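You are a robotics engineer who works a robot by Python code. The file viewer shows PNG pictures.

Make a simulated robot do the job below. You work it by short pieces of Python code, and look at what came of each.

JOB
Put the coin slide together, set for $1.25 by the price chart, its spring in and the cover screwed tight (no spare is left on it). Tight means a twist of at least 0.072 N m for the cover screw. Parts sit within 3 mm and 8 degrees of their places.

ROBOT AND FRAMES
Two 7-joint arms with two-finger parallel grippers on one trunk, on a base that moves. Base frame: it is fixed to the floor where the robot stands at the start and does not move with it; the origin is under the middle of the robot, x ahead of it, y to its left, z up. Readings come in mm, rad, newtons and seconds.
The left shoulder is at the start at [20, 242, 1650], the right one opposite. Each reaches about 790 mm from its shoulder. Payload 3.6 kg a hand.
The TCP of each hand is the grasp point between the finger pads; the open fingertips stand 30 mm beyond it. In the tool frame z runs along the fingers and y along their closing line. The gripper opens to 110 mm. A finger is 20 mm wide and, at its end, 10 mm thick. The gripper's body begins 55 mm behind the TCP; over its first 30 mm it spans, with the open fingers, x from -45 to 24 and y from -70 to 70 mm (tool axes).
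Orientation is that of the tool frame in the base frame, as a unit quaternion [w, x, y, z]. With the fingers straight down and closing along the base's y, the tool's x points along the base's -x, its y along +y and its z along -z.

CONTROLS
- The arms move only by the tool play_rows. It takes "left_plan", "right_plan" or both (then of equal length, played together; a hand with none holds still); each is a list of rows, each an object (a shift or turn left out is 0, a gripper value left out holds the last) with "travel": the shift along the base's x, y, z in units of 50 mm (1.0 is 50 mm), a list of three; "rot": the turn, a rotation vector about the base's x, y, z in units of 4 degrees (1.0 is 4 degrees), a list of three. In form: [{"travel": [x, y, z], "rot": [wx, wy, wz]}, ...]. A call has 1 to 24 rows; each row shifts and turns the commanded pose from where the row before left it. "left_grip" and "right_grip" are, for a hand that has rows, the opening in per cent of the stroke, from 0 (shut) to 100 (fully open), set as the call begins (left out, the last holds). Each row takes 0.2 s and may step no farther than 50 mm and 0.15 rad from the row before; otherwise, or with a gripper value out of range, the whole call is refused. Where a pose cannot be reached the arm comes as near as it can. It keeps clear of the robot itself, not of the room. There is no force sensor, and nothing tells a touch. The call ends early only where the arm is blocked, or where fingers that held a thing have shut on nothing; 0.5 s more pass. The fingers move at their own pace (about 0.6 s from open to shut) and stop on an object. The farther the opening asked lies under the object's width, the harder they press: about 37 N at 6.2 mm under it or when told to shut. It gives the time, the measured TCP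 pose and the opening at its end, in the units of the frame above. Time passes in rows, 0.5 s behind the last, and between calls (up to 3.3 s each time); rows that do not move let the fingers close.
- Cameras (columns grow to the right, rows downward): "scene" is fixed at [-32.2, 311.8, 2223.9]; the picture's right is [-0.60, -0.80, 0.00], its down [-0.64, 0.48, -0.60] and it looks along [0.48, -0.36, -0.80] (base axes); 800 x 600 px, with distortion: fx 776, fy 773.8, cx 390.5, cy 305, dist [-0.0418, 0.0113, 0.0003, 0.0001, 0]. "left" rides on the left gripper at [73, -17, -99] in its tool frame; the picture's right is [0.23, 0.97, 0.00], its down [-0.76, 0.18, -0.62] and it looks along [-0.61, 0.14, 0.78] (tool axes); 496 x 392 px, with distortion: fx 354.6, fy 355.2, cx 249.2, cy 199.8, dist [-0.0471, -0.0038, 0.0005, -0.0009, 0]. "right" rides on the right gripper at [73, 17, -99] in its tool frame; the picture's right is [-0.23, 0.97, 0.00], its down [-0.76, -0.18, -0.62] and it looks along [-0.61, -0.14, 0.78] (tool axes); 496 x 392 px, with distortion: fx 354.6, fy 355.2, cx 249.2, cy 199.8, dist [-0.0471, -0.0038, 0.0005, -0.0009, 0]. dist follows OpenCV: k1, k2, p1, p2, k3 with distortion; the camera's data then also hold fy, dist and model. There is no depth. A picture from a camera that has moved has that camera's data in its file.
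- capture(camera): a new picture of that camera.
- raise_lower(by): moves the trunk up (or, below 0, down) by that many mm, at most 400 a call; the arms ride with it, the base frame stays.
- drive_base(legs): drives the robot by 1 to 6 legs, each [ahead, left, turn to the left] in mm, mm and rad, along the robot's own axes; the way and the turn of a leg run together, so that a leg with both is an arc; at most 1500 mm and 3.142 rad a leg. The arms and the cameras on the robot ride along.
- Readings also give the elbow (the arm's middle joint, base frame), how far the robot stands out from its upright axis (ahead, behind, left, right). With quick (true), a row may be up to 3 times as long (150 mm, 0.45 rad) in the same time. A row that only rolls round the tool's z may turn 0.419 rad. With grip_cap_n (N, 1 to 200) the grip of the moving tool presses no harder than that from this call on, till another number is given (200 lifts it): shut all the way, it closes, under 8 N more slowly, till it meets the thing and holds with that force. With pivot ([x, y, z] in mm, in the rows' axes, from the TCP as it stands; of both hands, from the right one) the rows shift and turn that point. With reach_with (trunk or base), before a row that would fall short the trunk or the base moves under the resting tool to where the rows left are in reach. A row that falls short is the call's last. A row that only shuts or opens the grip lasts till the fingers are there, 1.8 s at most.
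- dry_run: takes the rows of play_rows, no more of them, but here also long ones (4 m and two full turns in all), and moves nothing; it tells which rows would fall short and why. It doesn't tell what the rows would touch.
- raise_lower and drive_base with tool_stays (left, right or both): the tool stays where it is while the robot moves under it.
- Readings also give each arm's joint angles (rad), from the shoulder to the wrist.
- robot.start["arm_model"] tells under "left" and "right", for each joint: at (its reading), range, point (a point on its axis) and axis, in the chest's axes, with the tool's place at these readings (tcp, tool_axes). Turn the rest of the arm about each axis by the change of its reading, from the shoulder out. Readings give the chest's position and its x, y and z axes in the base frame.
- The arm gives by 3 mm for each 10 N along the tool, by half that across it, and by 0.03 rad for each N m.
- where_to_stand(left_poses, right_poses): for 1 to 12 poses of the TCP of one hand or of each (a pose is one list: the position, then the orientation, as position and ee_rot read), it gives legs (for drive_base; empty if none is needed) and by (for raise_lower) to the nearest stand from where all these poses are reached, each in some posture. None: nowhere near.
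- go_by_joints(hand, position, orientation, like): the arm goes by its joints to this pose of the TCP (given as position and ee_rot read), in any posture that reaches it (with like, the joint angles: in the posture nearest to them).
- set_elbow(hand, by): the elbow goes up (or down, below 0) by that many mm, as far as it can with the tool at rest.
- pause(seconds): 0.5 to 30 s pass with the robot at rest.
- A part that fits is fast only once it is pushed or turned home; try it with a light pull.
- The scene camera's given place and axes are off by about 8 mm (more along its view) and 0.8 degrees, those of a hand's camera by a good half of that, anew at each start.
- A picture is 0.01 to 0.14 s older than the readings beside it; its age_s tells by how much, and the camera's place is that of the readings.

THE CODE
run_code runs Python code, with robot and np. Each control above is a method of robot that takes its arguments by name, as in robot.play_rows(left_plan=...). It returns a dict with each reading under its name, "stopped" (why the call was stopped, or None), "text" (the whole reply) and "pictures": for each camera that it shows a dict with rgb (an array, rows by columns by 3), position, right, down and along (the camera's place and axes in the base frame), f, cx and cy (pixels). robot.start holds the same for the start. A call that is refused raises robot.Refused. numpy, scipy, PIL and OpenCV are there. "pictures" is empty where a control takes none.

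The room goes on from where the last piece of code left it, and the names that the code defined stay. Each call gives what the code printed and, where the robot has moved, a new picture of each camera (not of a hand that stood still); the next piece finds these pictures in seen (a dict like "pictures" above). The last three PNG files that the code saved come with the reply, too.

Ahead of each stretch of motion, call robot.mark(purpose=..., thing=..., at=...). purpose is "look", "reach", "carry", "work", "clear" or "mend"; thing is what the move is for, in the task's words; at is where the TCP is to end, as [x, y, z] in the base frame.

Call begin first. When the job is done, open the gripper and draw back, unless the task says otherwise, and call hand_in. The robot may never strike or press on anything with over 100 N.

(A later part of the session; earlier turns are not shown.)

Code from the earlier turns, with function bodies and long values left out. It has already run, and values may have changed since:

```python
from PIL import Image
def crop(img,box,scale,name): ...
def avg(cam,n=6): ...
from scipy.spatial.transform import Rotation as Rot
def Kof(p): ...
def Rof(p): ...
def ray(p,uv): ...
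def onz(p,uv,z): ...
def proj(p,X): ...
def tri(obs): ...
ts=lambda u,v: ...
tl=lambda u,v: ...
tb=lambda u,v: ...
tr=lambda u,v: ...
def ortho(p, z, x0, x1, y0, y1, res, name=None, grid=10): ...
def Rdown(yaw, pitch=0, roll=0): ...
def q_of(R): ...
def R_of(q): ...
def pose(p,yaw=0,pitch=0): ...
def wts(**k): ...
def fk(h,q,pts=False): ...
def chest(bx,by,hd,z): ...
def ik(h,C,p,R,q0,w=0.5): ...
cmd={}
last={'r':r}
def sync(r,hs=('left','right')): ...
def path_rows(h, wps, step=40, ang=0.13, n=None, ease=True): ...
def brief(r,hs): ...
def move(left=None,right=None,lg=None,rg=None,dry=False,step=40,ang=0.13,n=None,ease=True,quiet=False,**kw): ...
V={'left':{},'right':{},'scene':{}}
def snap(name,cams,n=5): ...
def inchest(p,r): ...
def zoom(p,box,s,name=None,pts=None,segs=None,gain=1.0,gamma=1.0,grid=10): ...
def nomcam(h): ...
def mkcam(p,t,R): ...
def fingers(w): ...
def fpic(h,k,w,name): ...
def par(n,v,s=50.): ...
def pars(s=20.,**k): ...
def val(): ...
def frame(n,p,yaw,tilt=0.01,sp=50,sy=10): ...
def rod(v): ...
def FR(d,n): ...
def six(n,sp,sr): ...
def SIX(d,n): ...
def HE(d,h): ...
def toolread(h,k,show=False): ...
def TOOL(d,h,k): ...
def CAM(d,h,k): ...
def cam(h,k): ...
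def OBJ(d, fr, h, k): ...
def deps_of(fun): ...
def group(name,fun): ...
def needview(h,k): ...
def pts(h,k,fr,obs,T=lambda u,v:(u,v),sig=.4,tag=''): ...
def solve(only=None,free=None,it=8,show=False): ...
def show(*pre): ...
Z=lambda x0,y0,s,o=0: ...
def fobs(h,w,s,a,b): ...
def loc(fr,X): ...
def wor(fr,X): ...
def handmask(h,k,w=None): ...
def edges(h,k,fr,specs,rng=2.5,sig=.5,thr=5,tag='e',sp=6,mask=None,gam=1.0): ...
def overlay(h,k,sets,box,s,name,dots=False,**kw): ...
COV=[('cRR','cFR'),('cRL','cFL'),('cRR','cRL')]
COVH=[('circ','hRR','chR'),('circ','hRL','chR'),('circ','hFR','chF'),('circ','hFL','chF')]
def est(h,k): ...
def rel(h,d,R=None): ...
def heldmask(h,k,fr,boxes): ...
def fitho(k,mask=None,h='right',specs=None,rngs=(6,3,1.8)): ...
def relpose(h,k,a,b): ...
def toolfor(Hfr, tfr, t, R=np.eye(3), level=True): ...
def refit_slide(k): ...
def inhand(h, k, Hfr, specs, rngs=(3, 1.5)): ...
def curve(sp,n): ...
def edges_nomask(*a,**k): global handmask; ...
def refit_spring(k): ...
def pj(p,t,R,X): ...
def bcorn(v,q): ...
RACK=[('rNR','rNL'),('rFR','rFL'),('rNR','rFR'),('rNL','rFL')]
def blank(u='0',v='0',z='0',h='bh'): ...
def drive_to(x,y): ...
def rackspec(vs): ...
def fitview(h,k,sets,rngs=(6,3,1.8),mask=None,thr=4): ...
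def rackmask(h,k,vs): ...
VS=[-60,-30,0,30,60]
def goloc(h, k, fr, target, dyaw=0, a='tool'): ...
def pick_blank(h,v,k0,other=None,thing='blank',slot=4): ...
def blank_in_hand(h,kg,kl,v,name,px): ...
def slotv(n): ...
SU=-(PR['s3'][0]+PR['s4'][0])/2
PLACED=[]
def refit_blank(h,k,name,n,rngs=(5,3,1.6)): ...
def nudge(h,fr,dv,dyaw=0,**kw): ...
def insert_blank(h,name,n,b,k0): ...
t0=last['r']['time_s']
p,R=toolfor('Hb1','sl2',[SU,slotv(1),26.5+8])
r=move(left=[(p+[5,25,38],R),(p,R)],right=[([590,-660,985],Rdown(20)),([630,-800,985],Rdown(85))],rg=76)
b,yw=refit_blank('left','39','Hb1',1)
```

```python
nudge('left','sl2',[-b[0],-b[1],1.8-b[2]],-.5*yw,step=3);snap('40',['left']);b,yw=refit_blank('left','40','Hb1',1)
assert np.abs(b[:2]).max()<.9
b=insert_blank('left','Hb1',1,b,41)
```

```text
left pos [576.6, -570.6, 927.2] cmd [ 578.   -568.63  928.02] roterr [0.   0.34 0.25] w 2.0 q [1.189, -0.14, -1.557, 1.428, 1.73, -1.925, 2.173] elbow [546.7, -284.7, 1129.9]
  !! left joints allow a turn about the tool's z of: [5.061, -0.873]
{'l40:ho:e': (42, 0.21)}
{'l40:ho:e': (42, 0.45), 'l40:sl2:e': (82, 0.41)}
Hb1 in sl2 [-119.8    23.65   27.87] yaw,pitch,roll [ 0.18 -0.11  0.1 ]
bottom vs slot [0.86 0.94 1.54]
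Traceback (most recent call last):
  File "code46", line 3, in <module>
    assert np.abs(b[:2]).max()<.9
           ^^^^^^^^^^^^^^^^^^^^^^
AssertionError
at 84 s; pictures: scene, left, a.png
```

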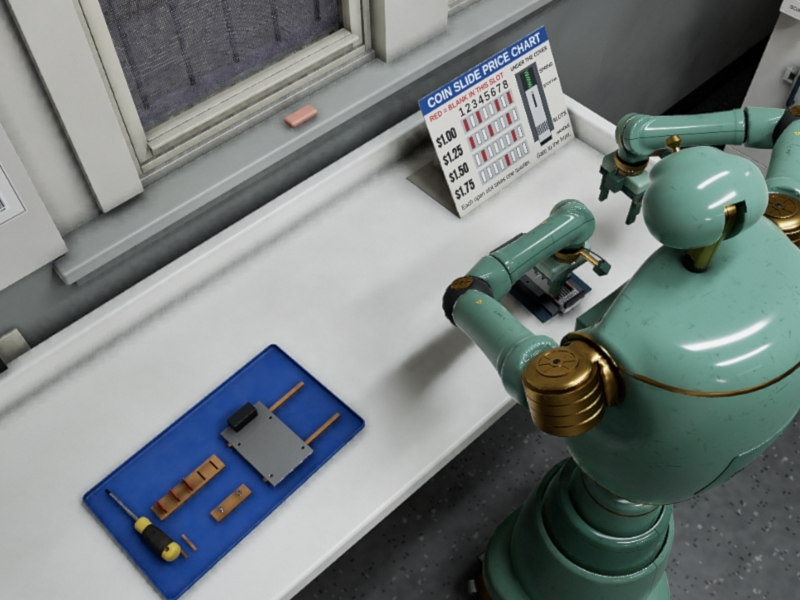

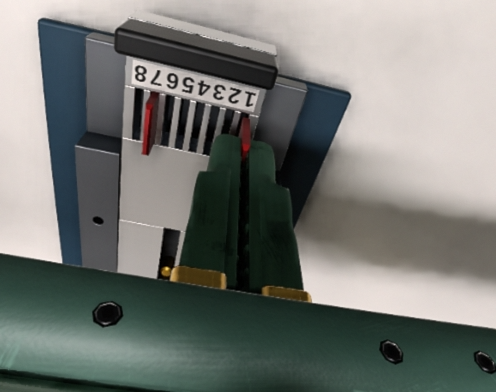

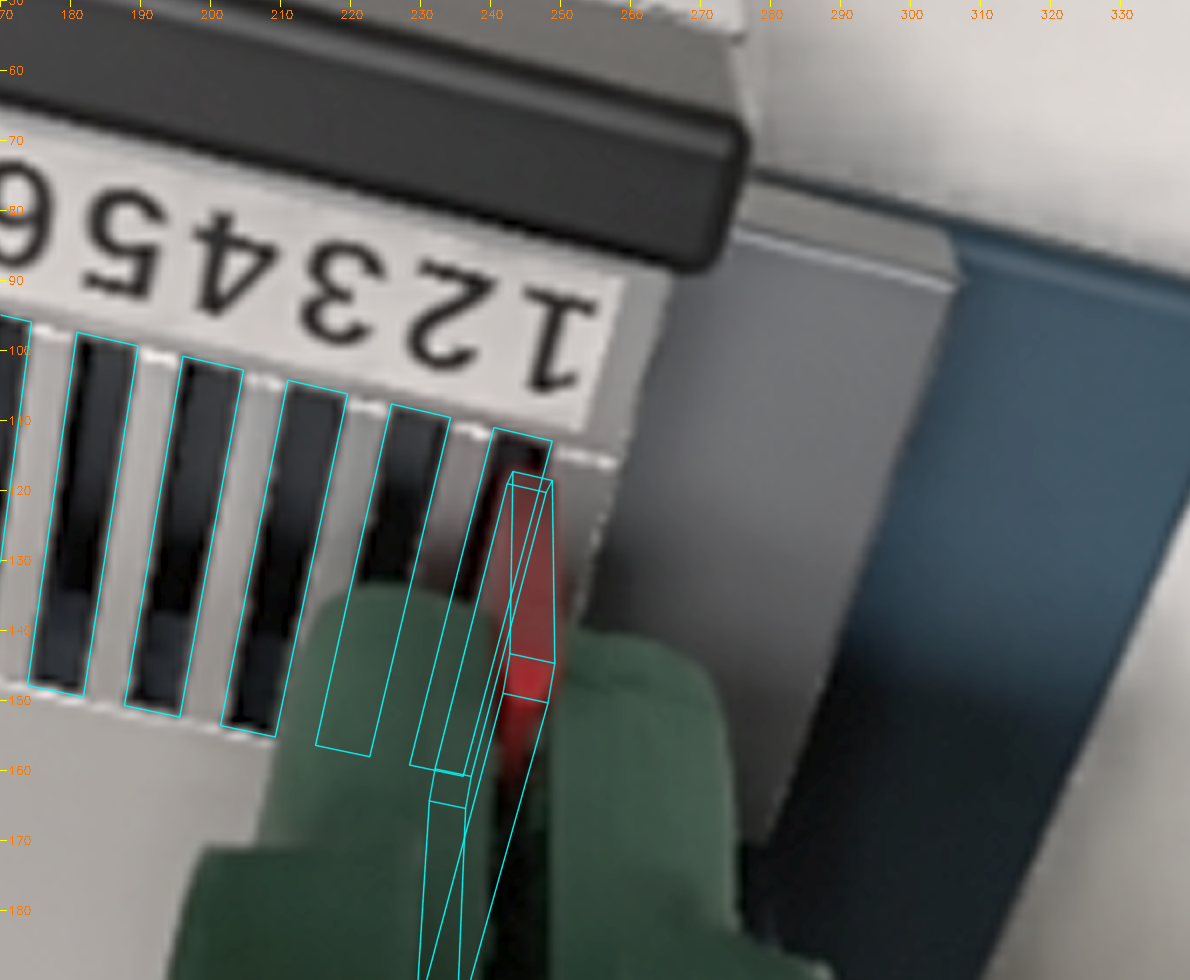

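```python
nudge('left','sl2',[-b[0]*.8,-b[1]*.8,-.5],0,step=3);snap('41',['left']);b,yw=refit_blank('left','41','Hb1',1)
assert np.abs(b[:2]).max()<.7
b=insert_blank('left','Hb1',1,b,42)
```

```text
left pos [576.4, -570.7, 927.2] cmd [ 577.3  -569.38  927.52] roterr [0.   0.23 0.25] w 2.0 q [1.189, -0.141, -1.559, 1.429, 1.728, -1.925, 2.176] elbow [548.5, -283.2, 1130.5]
  !! left joints allow a turn about the tool's z of: [5.061, -0.873]
{'l41:ho:e': (42, 0.22)}
{'l41:ho:e': (42, 0.45), 'l41:sl2:e': (79, 0.58)}
Hb1 in sl2 [-120.27   23.49   27.53] yaw,pitch,roll [ 0.2  -0.15  0.11]
bottom vs slot [0.41 0.79 1.2 ]
Traceback (most recent call last):
  File "code47", line 3, in <module>
    assert np.abs(b[:2]).max()<.7
           ^^^^^^^^^^^^^^^^^^^^^^
AssertionError
at 85 s; pictures: scene, a.png
```

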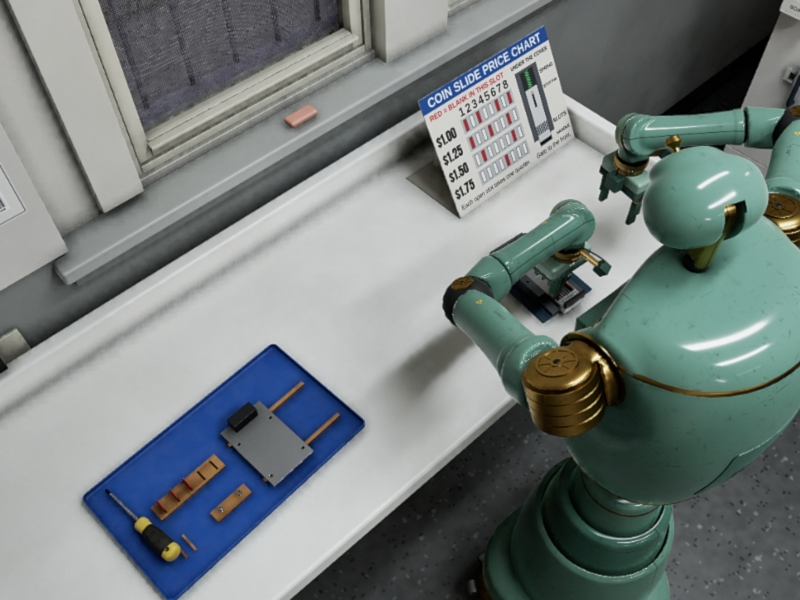

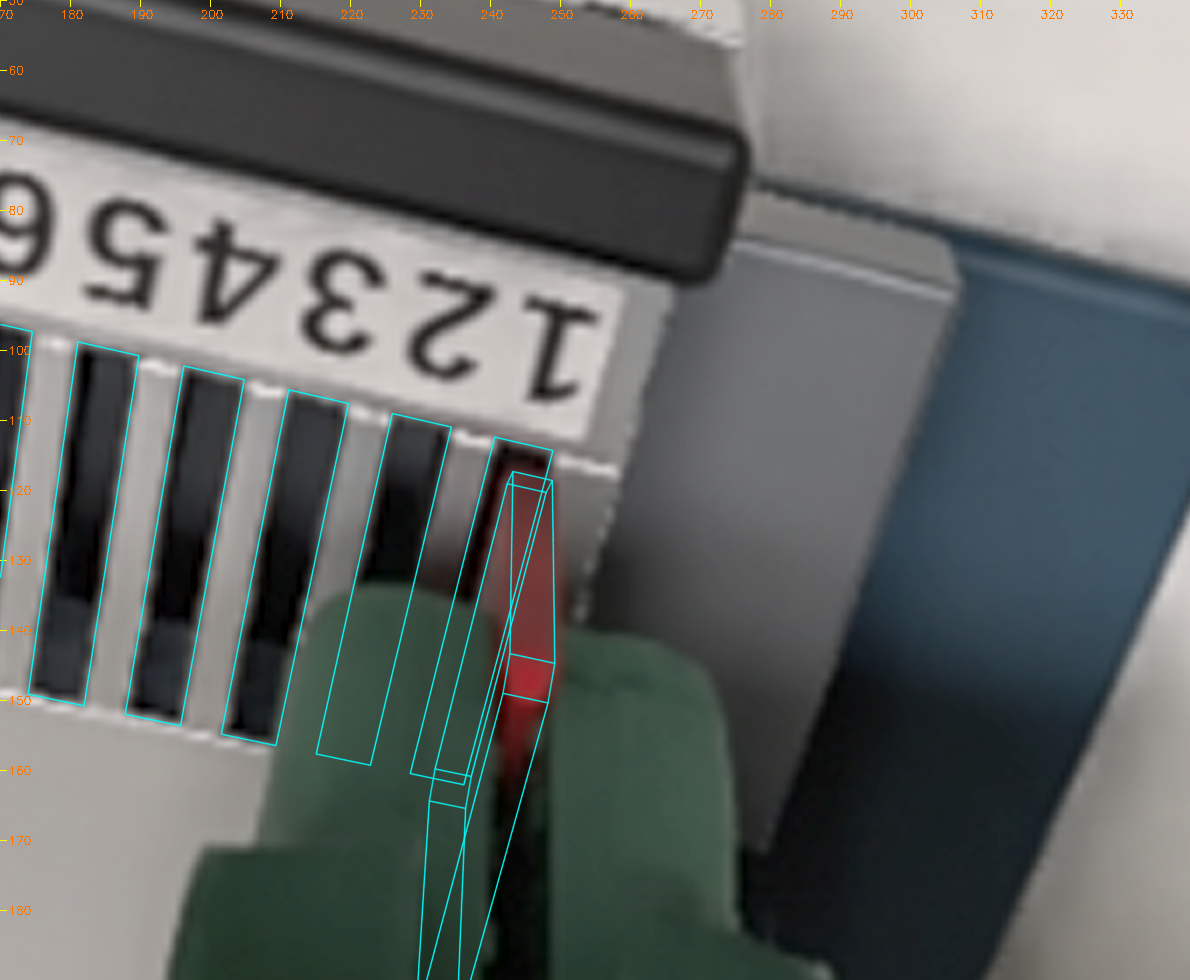

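```python
nudge('left','sl2',[-.3,-.75,0],0,step=3);snap('42',['left']);b,yw=refit_blank('left','42','Hb1',1)
assert np.abs(b[:2]).max()<.55
b=insert_blank('left','Hb1',1,b,43)
```

```text
left pos [576.3, -570.7, 927.2] cmd [ 577.   -570.12  927.52] roterr [-0.11  0.23  0.25] w 2.0 q [1.189, -0.141, -1.559, 1.429, 1.728, -1.925, 2.176] elbow [548.5, -283.2, 1130.5]
  !! left joints allow a turn about the tool's z of: [5.061, -0.873]
{'l42:ho:e': (42, 0.19)}
{'l42:ho:e': (42, 0.44), 'l42:sl2:e': (75, 0.46)}
Hb1 in sl2 [-121.12   23.09   27.21] yaw,pitch,roll [ 0.18 -0.16  0.09]
bottom vs slot [-0.43  0.38  0.88]
left pos [576.5, -571.6, 923.3] cmd [ 577.3  -570.39  922.64] roterr [0.   0.34 0.13] w 2.0 q [1.18, -0.145, -1.56, 1.415, 1.716, -1.916, 2.162] elbow [545.4, -283.1, 1125.9]
  !! left joints allow a turn about the tool's z of: [5.061, -0.873]
{'l43:ho:e': (41, 0.23)}
{'l43:ho:e': (41, 0.31), 'l43:sl2:e': (74, 0.4)}
Hb1 in sl2 [-120.41   22.45   23.19] yaw,pitch,roll [ 0.09 -0.13  0.03]
bottom vs slot [ 0.27 -0.28 -3.13]
left pos [577.1, -571.0, 914.6] cmd [ 577.16 -570.25  912.48] roterr [-0.11  0.23  0.25] w 2.0 q [1.161, -0.147, -1.567, 1.4, 1.688, -1.897, 2.145] elbow [544.3, -282.2, 1120.2]
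  !! left joints allow a turn about the tool's z of: [5.061, -0.873]
{'l44:ho:e': (40, 0.27)}
{'l44:ho:e': (40, 0.31), 'l44:sl2:e': (62, 0.42)}
Hb1 in sl2 [-120.68   22.83   13.57] yaw,pitch,roll [ 0.14 -0.24 -0.1 ]
bottom vs slot [  0.05   0.03 -12.76]
at 87 s; pictures: scene, left, a.png, b.png
```

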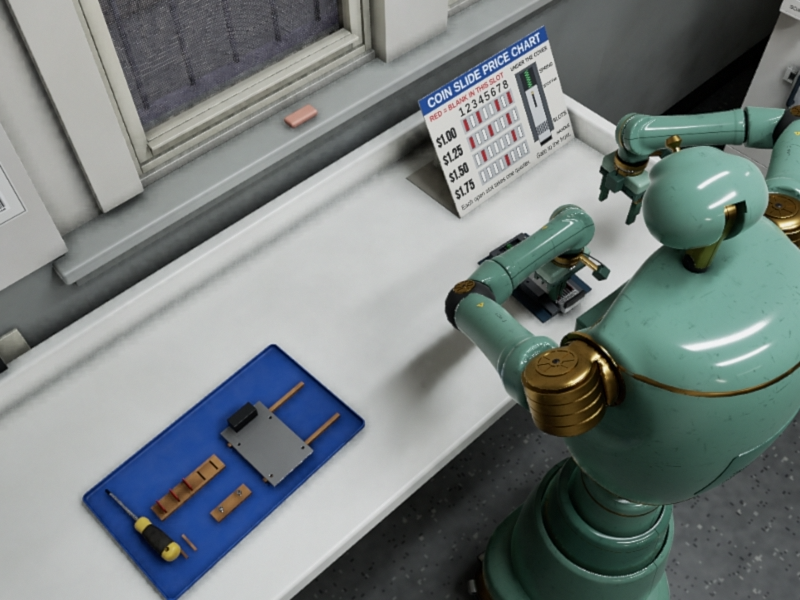

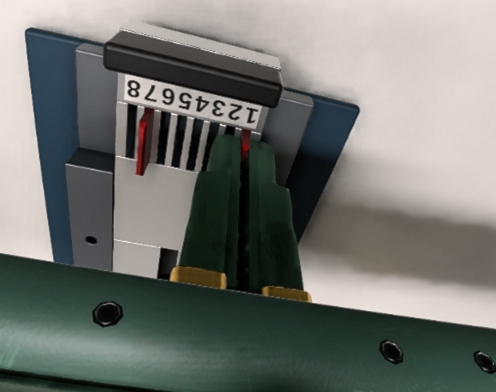

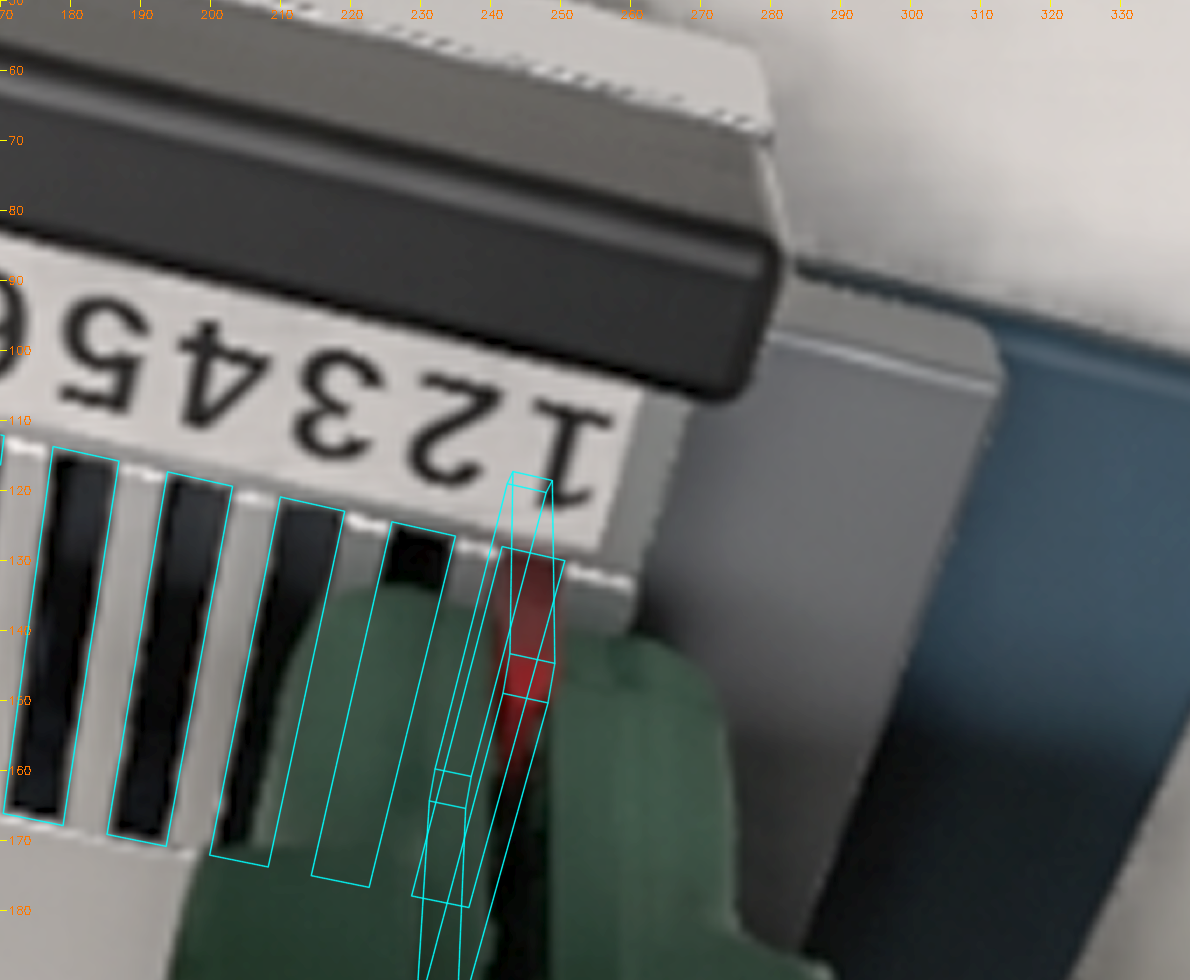

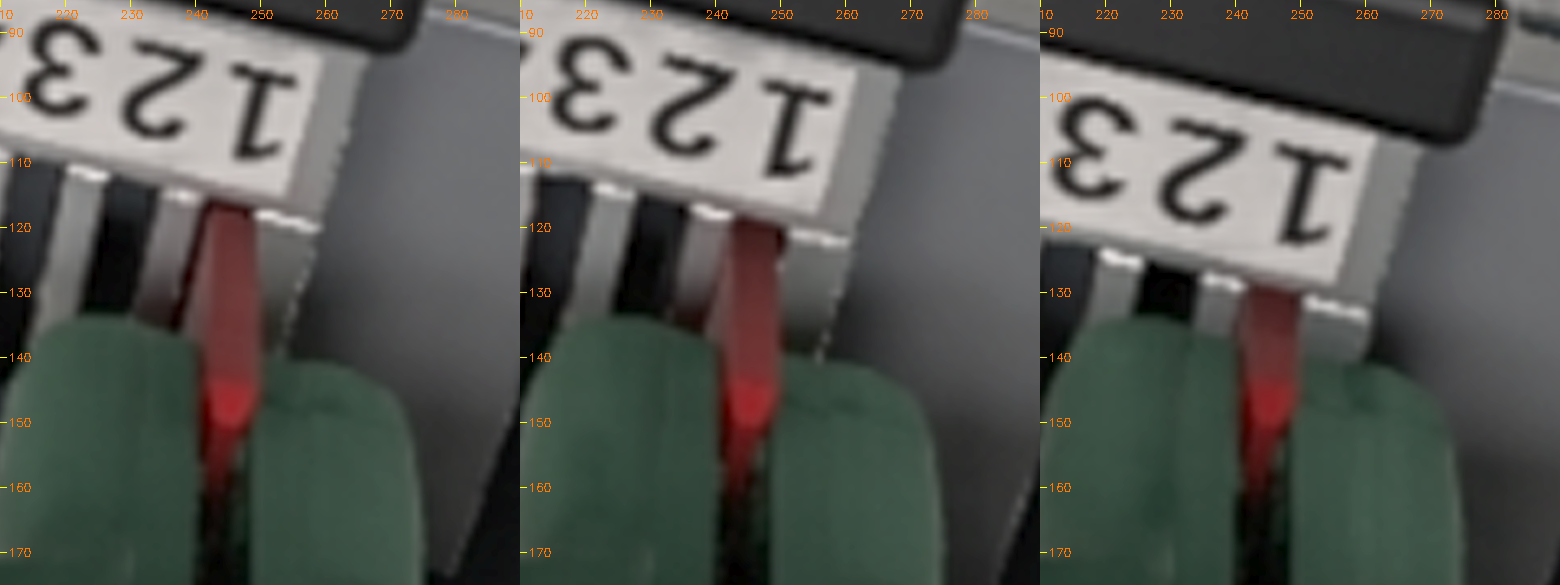

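```python
robot.mark(purpose='clear',thing='blank in slot 1',at=[577,-570,955])
r=move(left=rel('left',[0,0,-.8]),lg=8,quiet=True);PLACED.append(1)
r=move(left=rel('left',[0,0,42]),step=20,quiet=True);snap('45',['left'])
gc=wor('cov',[-148,0,32.5]);g5=wor('rack',[0,60,40.2]);print(gc,g5)
robot.mark(purpose='reach',thing='cover (right hand) and blank for slot 4 (left hand)',at=gc.tolist())
r=move(left=[([688,-320,970],Rdown(8.54))],right=[([745,-545,985],Rdown(188.54))],lg=16)
r=drive_to(220,203)
r=move(left=[(g5+[0,0,22],Rdown(8.54))],right=[(gc+[0,0,35],Rdown(188.54))],step=25);snap('46',['left','right'])
fitview('left','46',[('rack',RACK)],mask=rackmask('left','46',VS),rngs=(8,4,1.8));tl_,Rl_=relpose('left','46','tool','rack')
GBOX=[((-160,-136),(-28,28),(0,26))]
GATE=[('gtFR','gtFL'),('gtRR','gtRL'),('gtFR','gtRR'),('gtFL','gtRL')]
COVF=[('cFR','-cL,30,0'),('cFL','-cL,-30,0')]
fitview('right','46',[('cov',COV+COVH)],mask=lambda:heldmask('right','46','cov',GBOX),rngs=(8,4,1.8));tr_,Rr_=relpose('right','46','tool','cov')
overlay('right','46',[('cov',COV+COVH+GATE+COVF)],(80,20,420,300),4,'a.png',gamma=.7);zoom(V['left']['45'],(100,10,350,200),5,'b.png',gamma=.7);
```

```text
[744.46 110.7  898.56] [683.94 324.26 900.1 ]
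left pos [688.7, -321.4, 969.9] cmd [ 688. -320.  970.] roterr [ 0.12 -0.11  0.06] w 15.5 q [1.253, 0.541, -1.367, 1.705, 1.869, -1.962, 1.911] elbow [538.4, -74.7, 1159.8]
right pos [746.4, -544.6, 984.3] cmd [ 745. -545.  985.] roterr [0.1  0.24 0.41] w 76.1 q [1.403, 0.358, -1.475, 1.381, 1.932, -1.857, -1.689] elbow [568.6, -775.7, 1191.2]
  !! left joints allow a turn about the tool's z of: [5.236, -1.222]
  !! right joints allow a turn about the tool's z of: [5.236, -1.396]
left pos [683.5, 332.5, 970.7] cmd [683.5 332.5 970.7] roterr [0. 0. 0.] w 15.5 q [1.255, 0.541, -1.367, 1.709, 1.869, -1.962, 1.913] elbow [537.0, 577.5, 1160.9]
right pos [741.3, 105.6, 983.8] cmd [741.3 105.6 983.8] roterr [0. 0. 0.] w 76.1 q [1.403, 0.36, -1.475, 1.382, 1.93, -1.857, -1.688] elbow [563.4, -121.7, 1192.4]
[225.1, 202.0, 0.0]
left pos [684.0, 324.1, 922.0] cmd [683.94 324.26 922.1 ] roterr [ 0.01 -0.11 -0.28] w 15.5 q [1.159, 0.496, -1.377, 1.627, 1.73, -1.871, 1.836] elbow [530.3, 565.1, 1133.5]
right pos [744.8, 112.2, 934.4] cmd [744.46 110.7  933.56] roterr [-0.24  0.1   0.06] w 76.1 q [1.309, 0.311, -1.478, 1.283, 1.803, -1.766, -1.772] elbow [562.3, -105.5, 1161.5]
  !! left joints allow a turn about the tool's z of: [4.887, -1.222]
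  !! right joints allow a turn about the tool's z of: [4.887, -1.222]
{'l46:rack:e': (47, 0.14)}
tool in rack [-0.22 59.35 61.52] yaw,pitch,roll [-0.32 -0.04  0.05]
{'r46:cov:e': (45, 0.79)}
tool in cov [-149.7    -1.23   66.86] yaw,pitch,roll [ 0.06 -0.05  0.25]
at 98 s; pictures: scene, right, left, a.png, b.png
```

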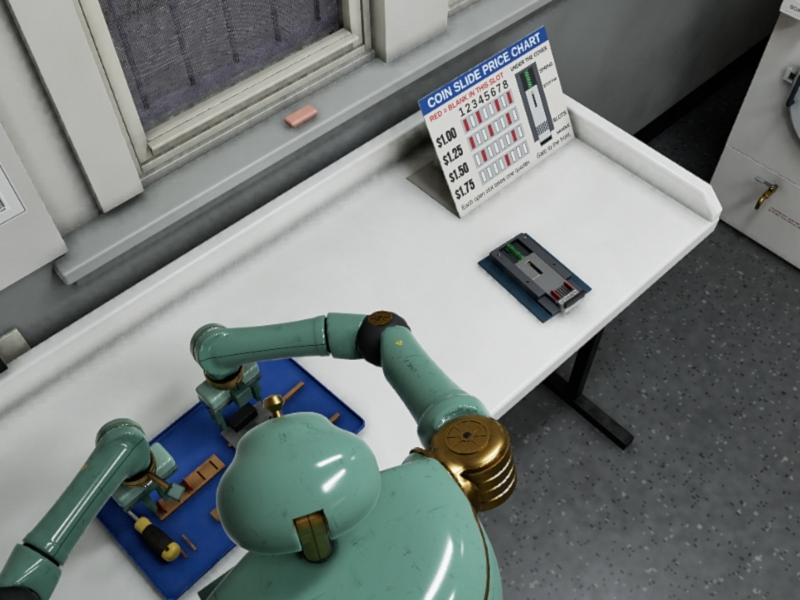

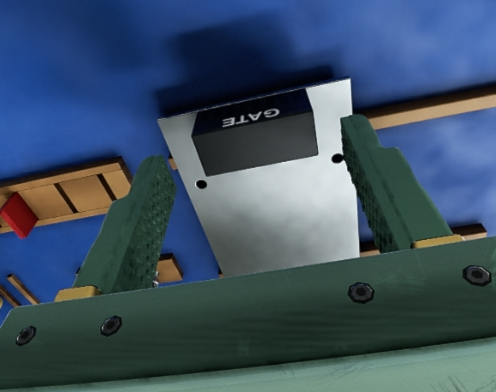

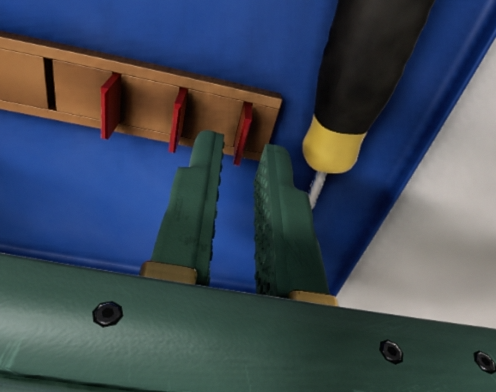

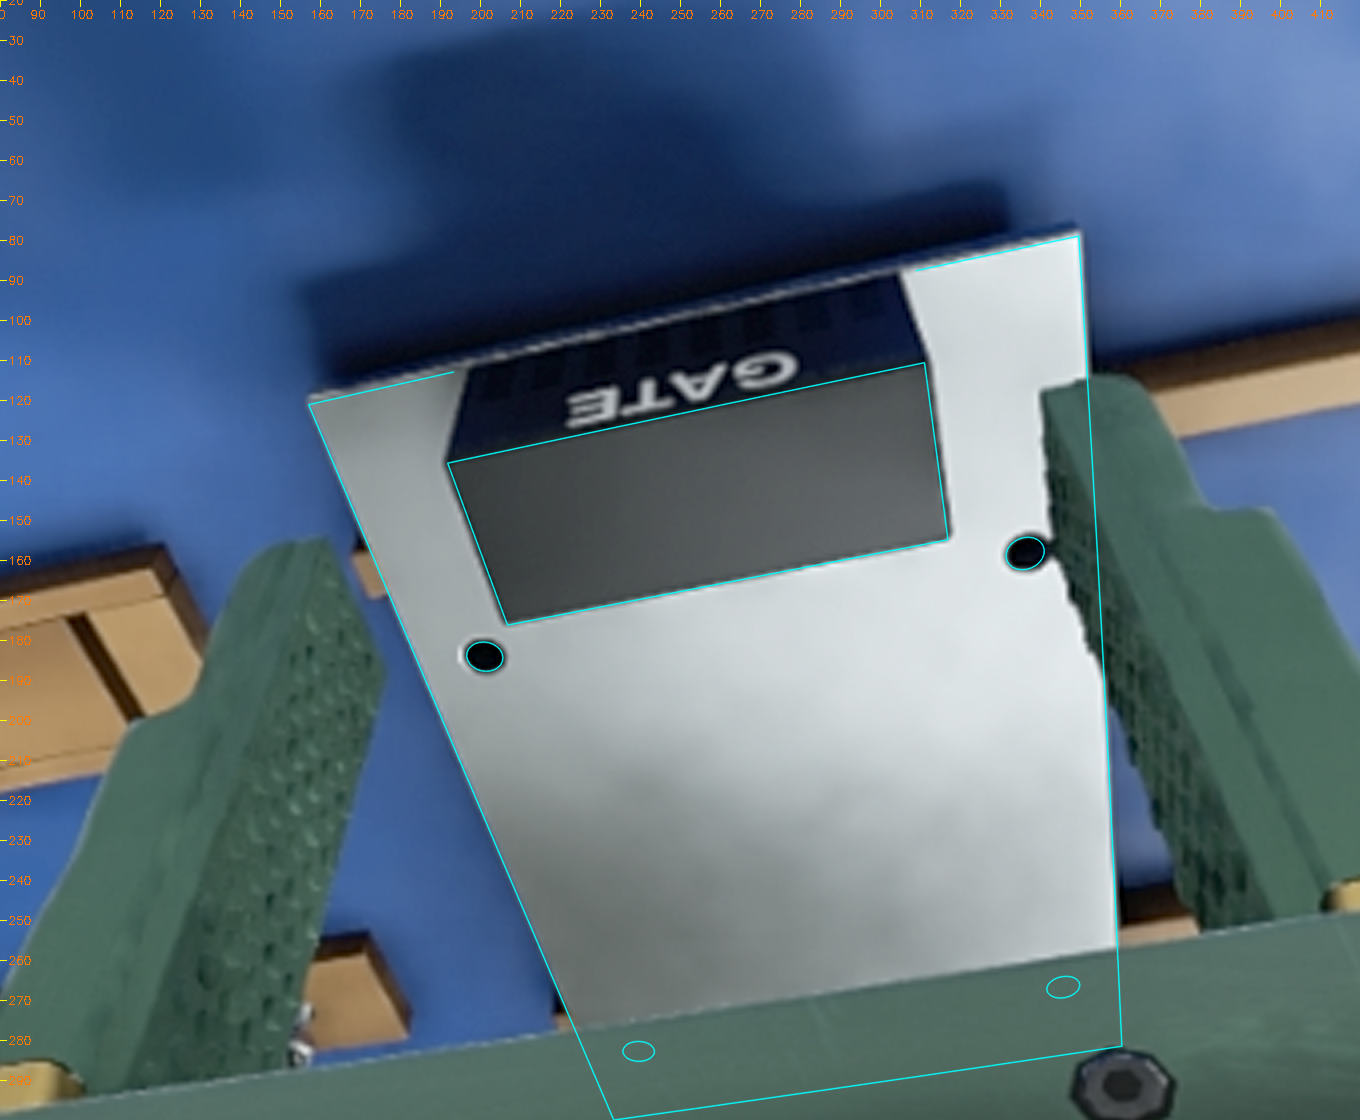

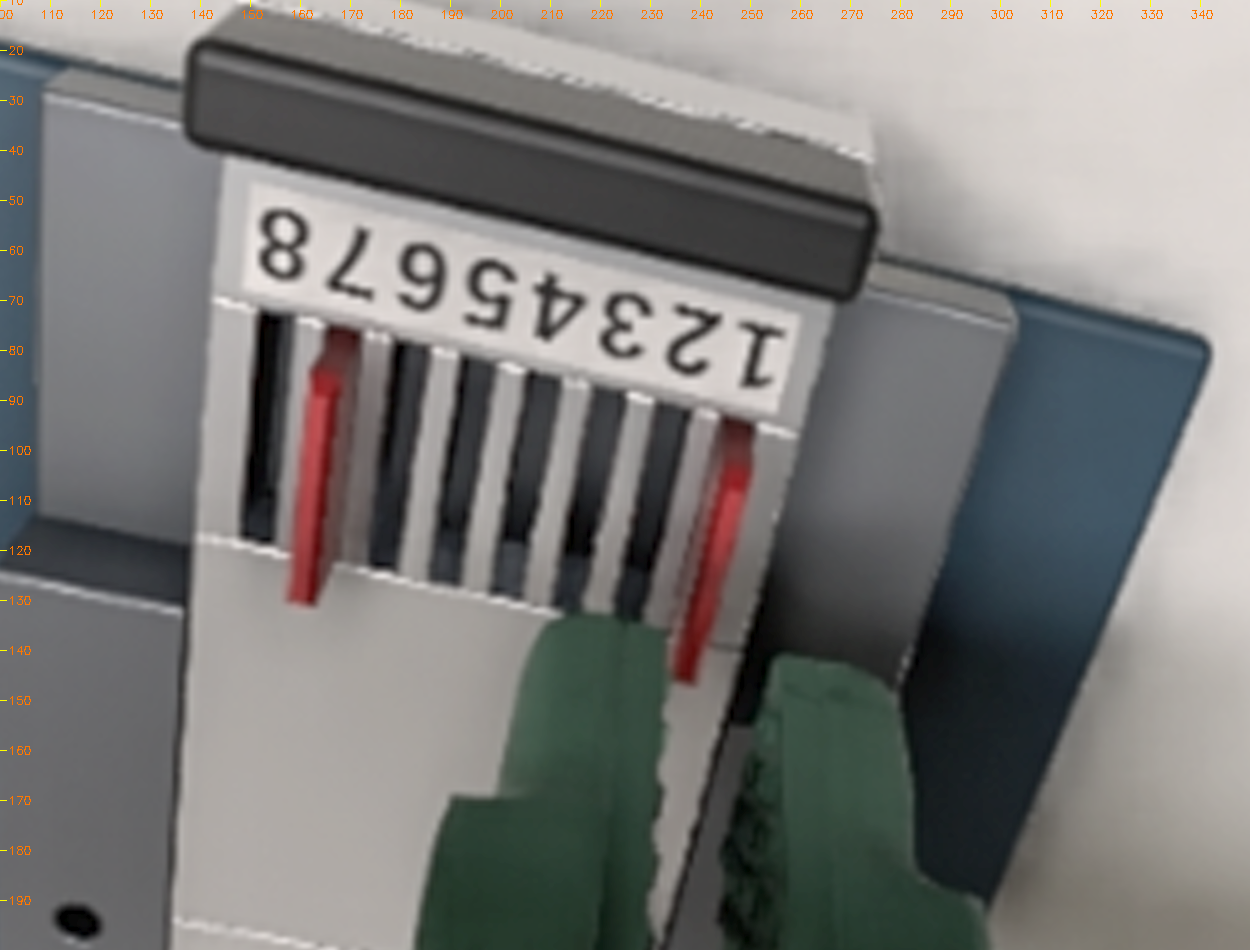

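```python
r=move(left=[goloc('left','46','rack',[0,59.9,40.7],.15)],right=[goloc('right','46','cov',[-147.5,-.2,33])],step=12);snap('47',['left','right'])
fitview('left','47',[('rack',RACK)],mask=rackmask('left','47',VS));tl_,Rl_=relpose('left','47','tool','rack')
fitview('right','47',[('cov',COV+COVH)],mask=lambda:heldmask('right','47','cov',GBOX));tr_,Rr_=relpose('right','47','tool','cov')
assert abs(tl_[1]-60)<.9 and abs(tr_[1])<1.2
r=move(left=rel('left',[0,0,0]),right=rel('right',[0,0,0]),lg=0,rg=0);snap('48',['left','right'])
robot.mark(purpose='carry',thing='cover and blank for slot 4',at=wor('ho',[-147.5,0,37]).tolist())
r=move(left=rel('left',[0,0,75]),right=rel('right',[0,0,75]),step=18);snap('49',V)
Image.fromarray(np.hstack([zoom(V['left'][k],(200,90,300,230),5.5,gamma=.6) for k in('47','48','49')])).save('a.png')
Image.fromarray(np.hstack([zoom(V['right'][k],(110,80,400,290),2.8,gamma=.7,grid=20) for k in('48','49')])).save('b.png')
```

```text
tool in rack [-0.22 59.35 61.52] yaw,pitch,roll [-0.32 -0.04  0.05]
tool in cov [-149.7    -1.23   66.86] yaw,pitch,roll [ 0.06 -0.05  0.25]
left pos [685.4, 324.5, 901.1] cmd [684.08 324.84 901.29] roterr [0.11 0.12 0.03] w 15.5 q [1.121, 0.483, -1.379, 1.588, 1.672, -1.827, 1.803] elbow [525.9, 564.4, 1125.1]
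right pos [742.4, 111.3, 900.6] cmd [742.43 109.36 899.7 ] roterr [-0.24  0.1   0.06] w 76.1 q [1.248, 0.293, -1.482, 1.232, 1.726, -1.7, -1.826] elbow [556.6, -100.7, 1146.4]
  !! left joints allow a turn about the tool's z of: [4.712, -1.222]
  !! right joints allow a turn about the tool's z of: [4.887, -1.047]
{'l47:rack:e': (40, 0.13)}
tool in rack [-0.25 59.77 40.94] yaw,pitch,roll [0.17 0.07 0.12]
{'r47:cov:e': (19, 0.79)}
tool in cov [-147.12    0.14   33.42] yaw,pitch,roll [ 0.12 -0.06  0.18]
left pos [685.2, 324.2, 901.3] cmd [684.08 324.84 901.29] roterr [0.11 0.01 0.03] w 1.9 q [1.121, 0.483, -1.379, 1.59, 1.672, -1.827, 1.805] elbow [525.9, 564.4, 1125.1]
right pos [742.5, 111.3, 900.3] cmd [742.43 109.36 899.7 ] roterr [-0.24  0.1   0.06] w 55.5 q [1.246, 0.293, -1.48, 1.23, 1.726, -1.7, -1.826] elbow [556.6, -100.7, 1146.4]
  !! left joints allow a turn about the tool's z of: [4.712, -1.222]
  !! right joints allow a turn about the tool's z of: [4.887, -1.047]
left pos [685.1, 324.1, 975.7] cmd [684.08 324.84 976.29] roterr [0.11 0.12 0.03] w 1.9 q [1.279, 0.524, -1.386, 1.7, 1.887, -1.958, 1.937] elbow [540.5, 572.9, 1164.7]
right pos [742.9, 111.4, 973.7] cmd [742.43 109.36 974.7 ] roterr [-0.23 -0.02  0.06] w 55.5 q [1.377, 0.339, -1.463, 1.358, 1.897, -1.854, -1.693] elbow [564.6, -116.1, 1184.7]
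  !! left joints allow a turn about the tool's z of: [5.236, -1.047]
  !! right joints allow a turn about the tool's z of: [5.236, -1.396]
at 102 s; pictures: scene, right, left, a.png, b.png
```

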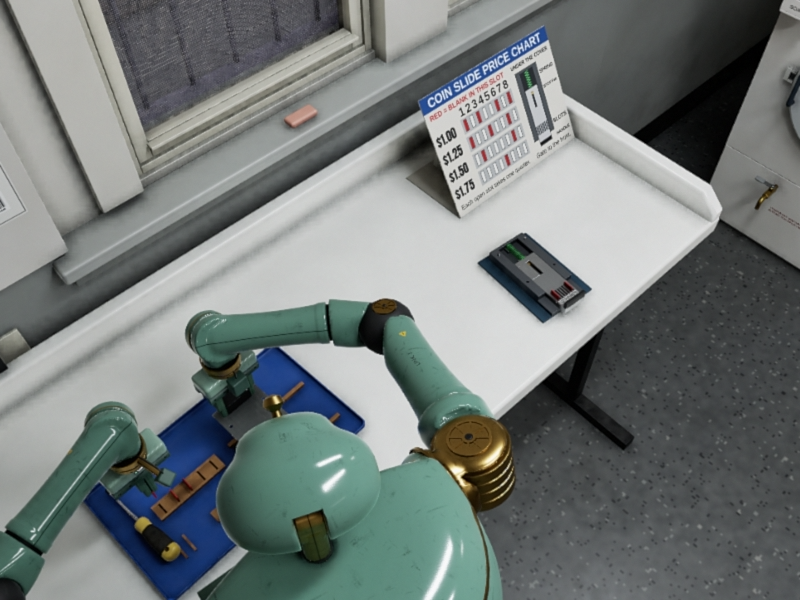

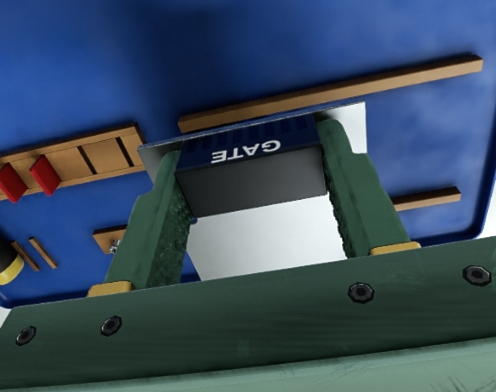

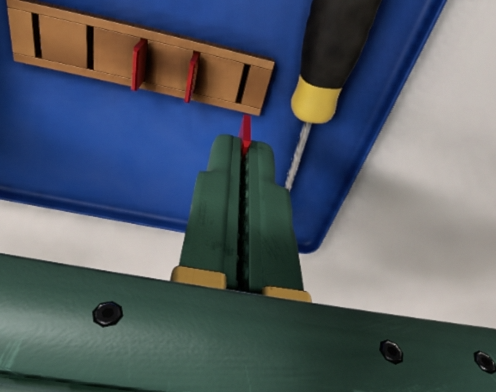

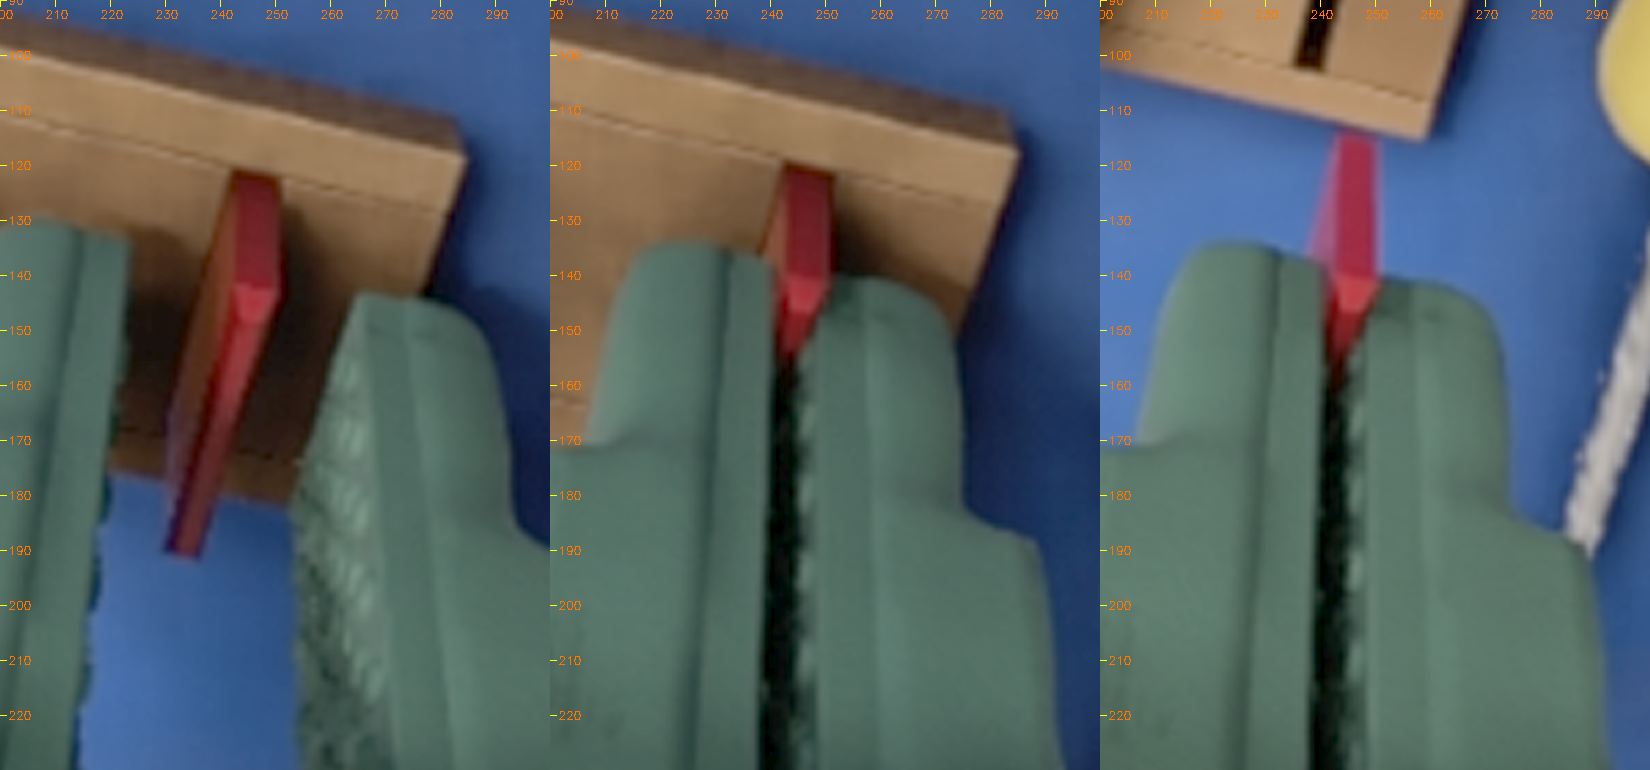

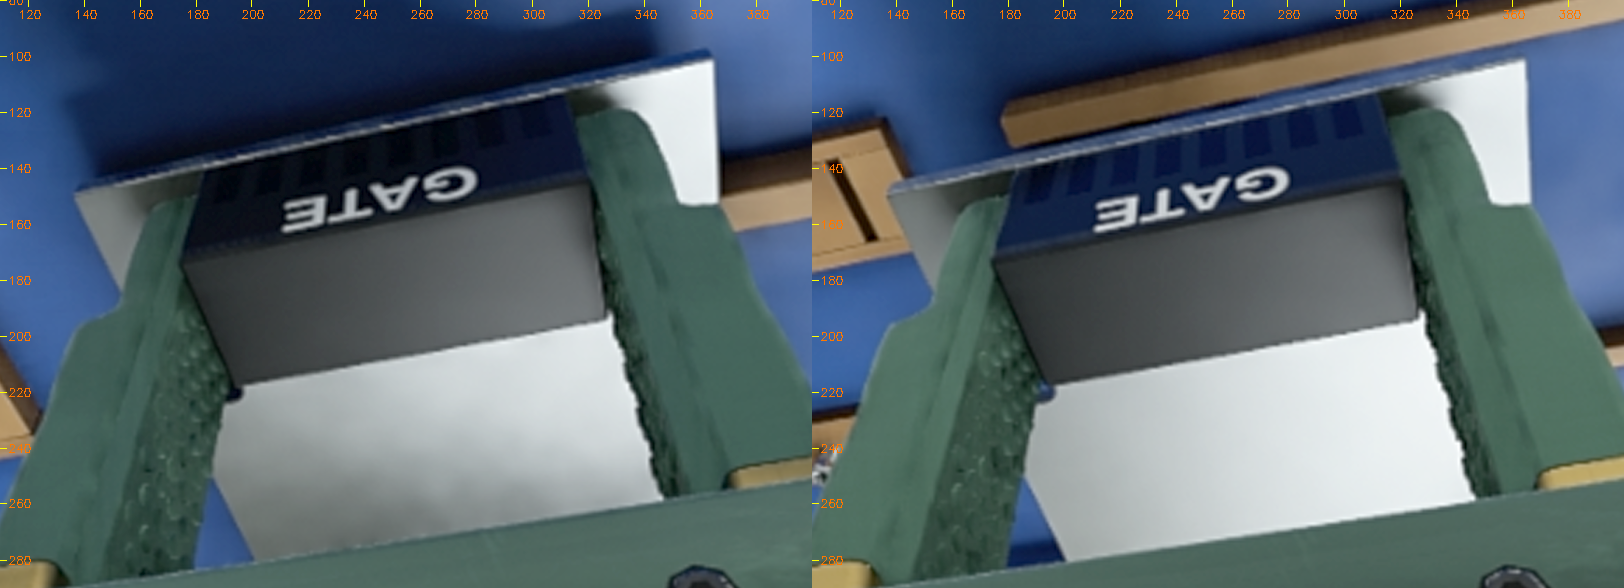

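```python
VS.remove(60)
blank_in_hand('left','48','49',60,'Hb4',[(246.5,140.7),(245.6,146.7),(246.5,114.4)])
solve(only=lambda g:'Hb4' in g,free=lambda n:n.startswith('Hb4'));show('Hb4','Hb1')
LW=[([640,200,980],Rdown(-.6))];RW=[([690,-25,985],Rdown(94)),([625,-165,990],Rdown(-.6))]
move(left=LW,right=RW,dry=True)
r=move(left=LW,right=RW,n=24,ang=.145)
r=drive_to(228,-450)
p,R=toolfor('Hb4','sl2',[SU,slotv(4),26.5+9])
robot.mark(purpose='carry',thing='blank for slot 4',at=(p-[0,0,22]).tolist())
r=move(left=[(p+[3,12,35],R),(p,R)],step=30);snap('50',['left'])
b,yw=refit_blank('left','50','Hb4',4)
```

```text
{'l48:rack:e': (42, 0.12)}
Hb4_x=-0.21±0.09  Hb4_y=0.11±0.08  Hb4_z=-21.71±0.10  Hb4_rx=-0.42±0.34  Hb4_ry=0.41±0.36
Hb1_x=0.74±0.24  Hb1_y=0.13±0.13  Hb1_z=-20.82±0.46  Hb1_rx=-0.25±0.36  Hb1_ry=-0.39±0.56
27 every row is in reach
left pos [641.7, 200.0, 980.3] cmd [640. 200. 980.] roterr [0.34 0.11 0.26] w 1.9 q [1.323, 0.206, -1.47, 1.642, 1.906, -1.993, 2.066] elbow [567.1, 478.0, 1164.2]
right pos [623.7, -163.9, 989.7] cmd [ 625. -165.  990.] roterr [0.   0.23 0.14] w 55.5 q [1.585, 1.255, -1.768, 1.963, 1.922, -1.595, 1.206] elbow [395.9, -326.5, 1252.8]
  !! left joints allow a turn about the tool's z of: [5.411, -1.047]
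  !! right joints allow a turn about the tool's z of: [1.745, -4.189]
left pos [643.1, -451.2, 980.4] cmd [ 643.1 -451.2  980.4] roterr [0. 0. 0.] w 1.9 q [1.321, 0.204, -1.47, 1.641, 1.906, -1.993, 2.065] elbow [570.3, -172.8, 1164.6]
right pos [625.3, -814.4, 989.1] cmd [ 625.3 -814.4  989.1] roterr [0. 0. 0.] w 55.5 q [1.585, 1.253, -1.768, 1.96, 1.923, -1.595, 1.204] elbow [394.4, -979.1, 1249.0]
[221.7, -446.0, -0.003]
left pos [576.7, -592.5, 936.2] cmd [ 577.04 -591.17  936.99] roterr [-0.11 -0.    0.38] w 1.9 q [1.23, -0.218, -1.571, 1.339, 1.756, -1.897, 2.162] elbow [548.7, -302.0, 1139.2]
  !! left joints allow a turn about the tool's z of: [5.061, -0.873]
{'l50:ho:e': (50, 0.26)}
{'l50:ho:e': (50, 0.29), 'l50:sl2:e': (52, 0.43)}
Hb4 in sl2 [-121.45    2.5    35.79] yaw,pitch,roll [ 0.37  0.47 -0.42]
bottom vs slot [-1.05 -0.94  9.47]
at 114 s; pictures: scene, right, left, a.png
```

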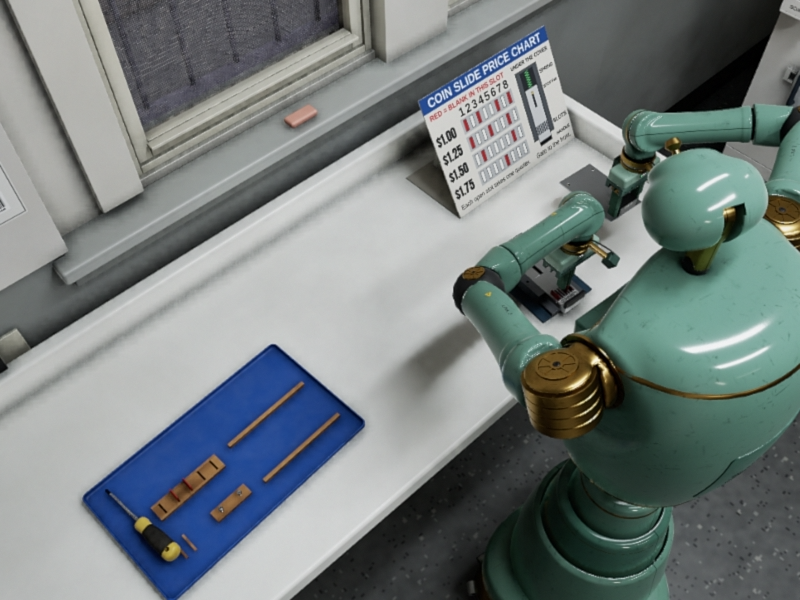

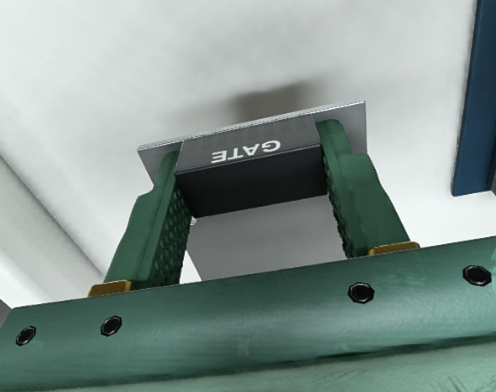

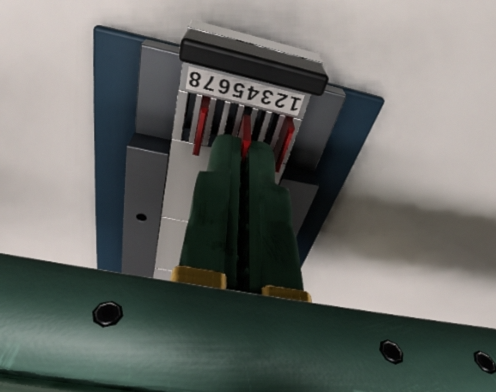

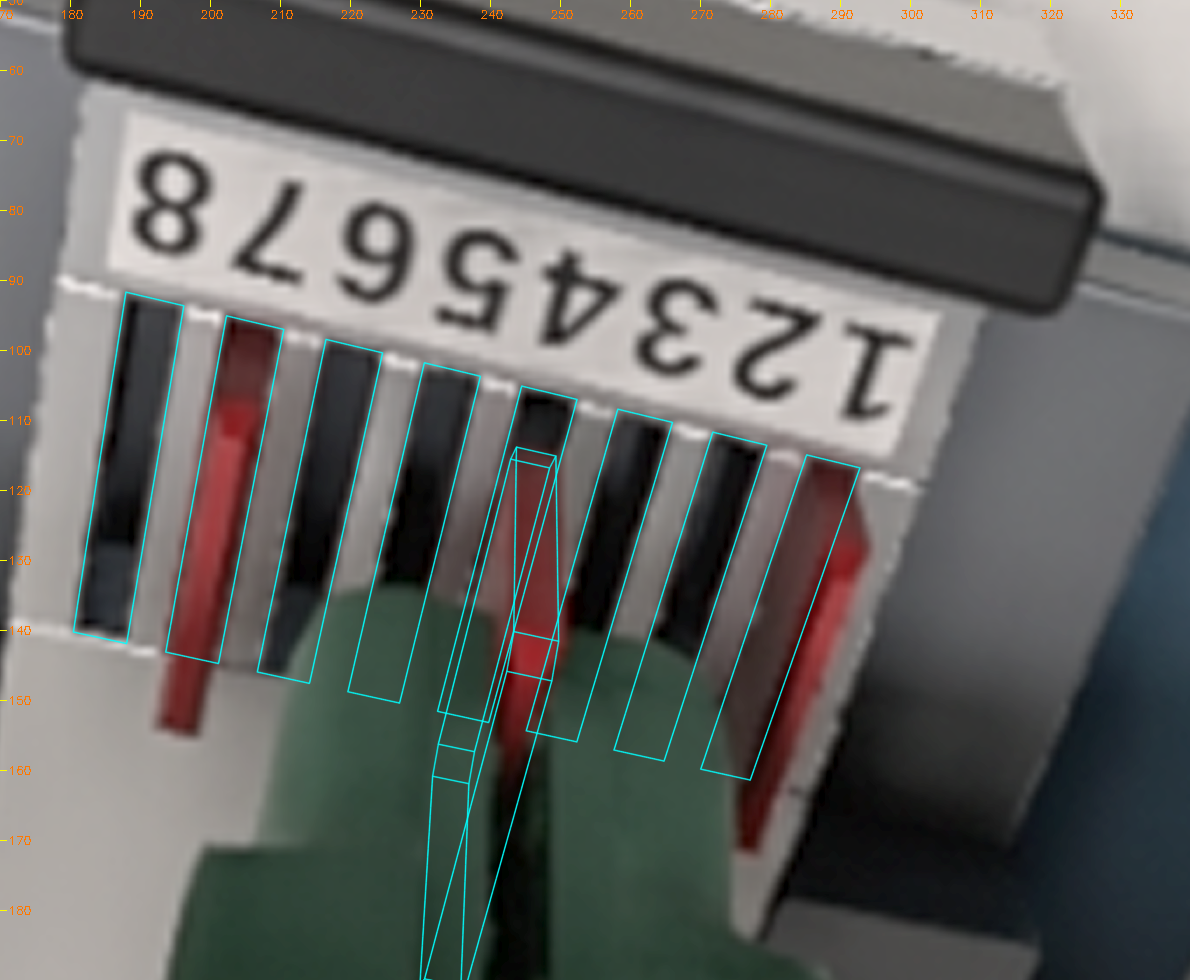

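```python
nudge('left','sl2',[.5,.3,2-b[2]],-.1,step=3);snap('51',['left']);b,yw=refit_blank('left','51','Hb4',4)
assert abs(b[1])<.6 and abs(b[0])<.8
b=insert_blank('left','Hb4',4,b,52)
```

```text
left pos [577.6, -590.7, 931.2] cmd [ 577.55 -590.87  929.53] roterr [-0.11  0.23 -0.1 ] w 1.9 q [1.218, -0.22, -1.574, 1.321, 1.74, -1.887, 2.138] elbow [545.5, -305.9, 1138.5]
  !! left joints allow a turn about the tool's z of: [5.061, -0.873]
{'l51:ho:e': (50, 0.29)}
{'l51:ho:e': (50, 0.3), 'l51:sl2:e': (50, 0.47)}
Hb4 in sl2 [-120.82    2.5    28.92] yaw,pitch,roll [-0.16  0.59 -0.4 ]
bottom vs slot [-0.48 -0.93  2.59]
Traceback (most recent call last):
  File "code52", line 3, in <module>
    assert abs(b[1])<.6 and abs(b[0])<.8
           ^^^^^^^^^^^^^^^^^^^^^^^^^^^^^
AssertionError
at 115 s; pictures: scene, left, a.png
```

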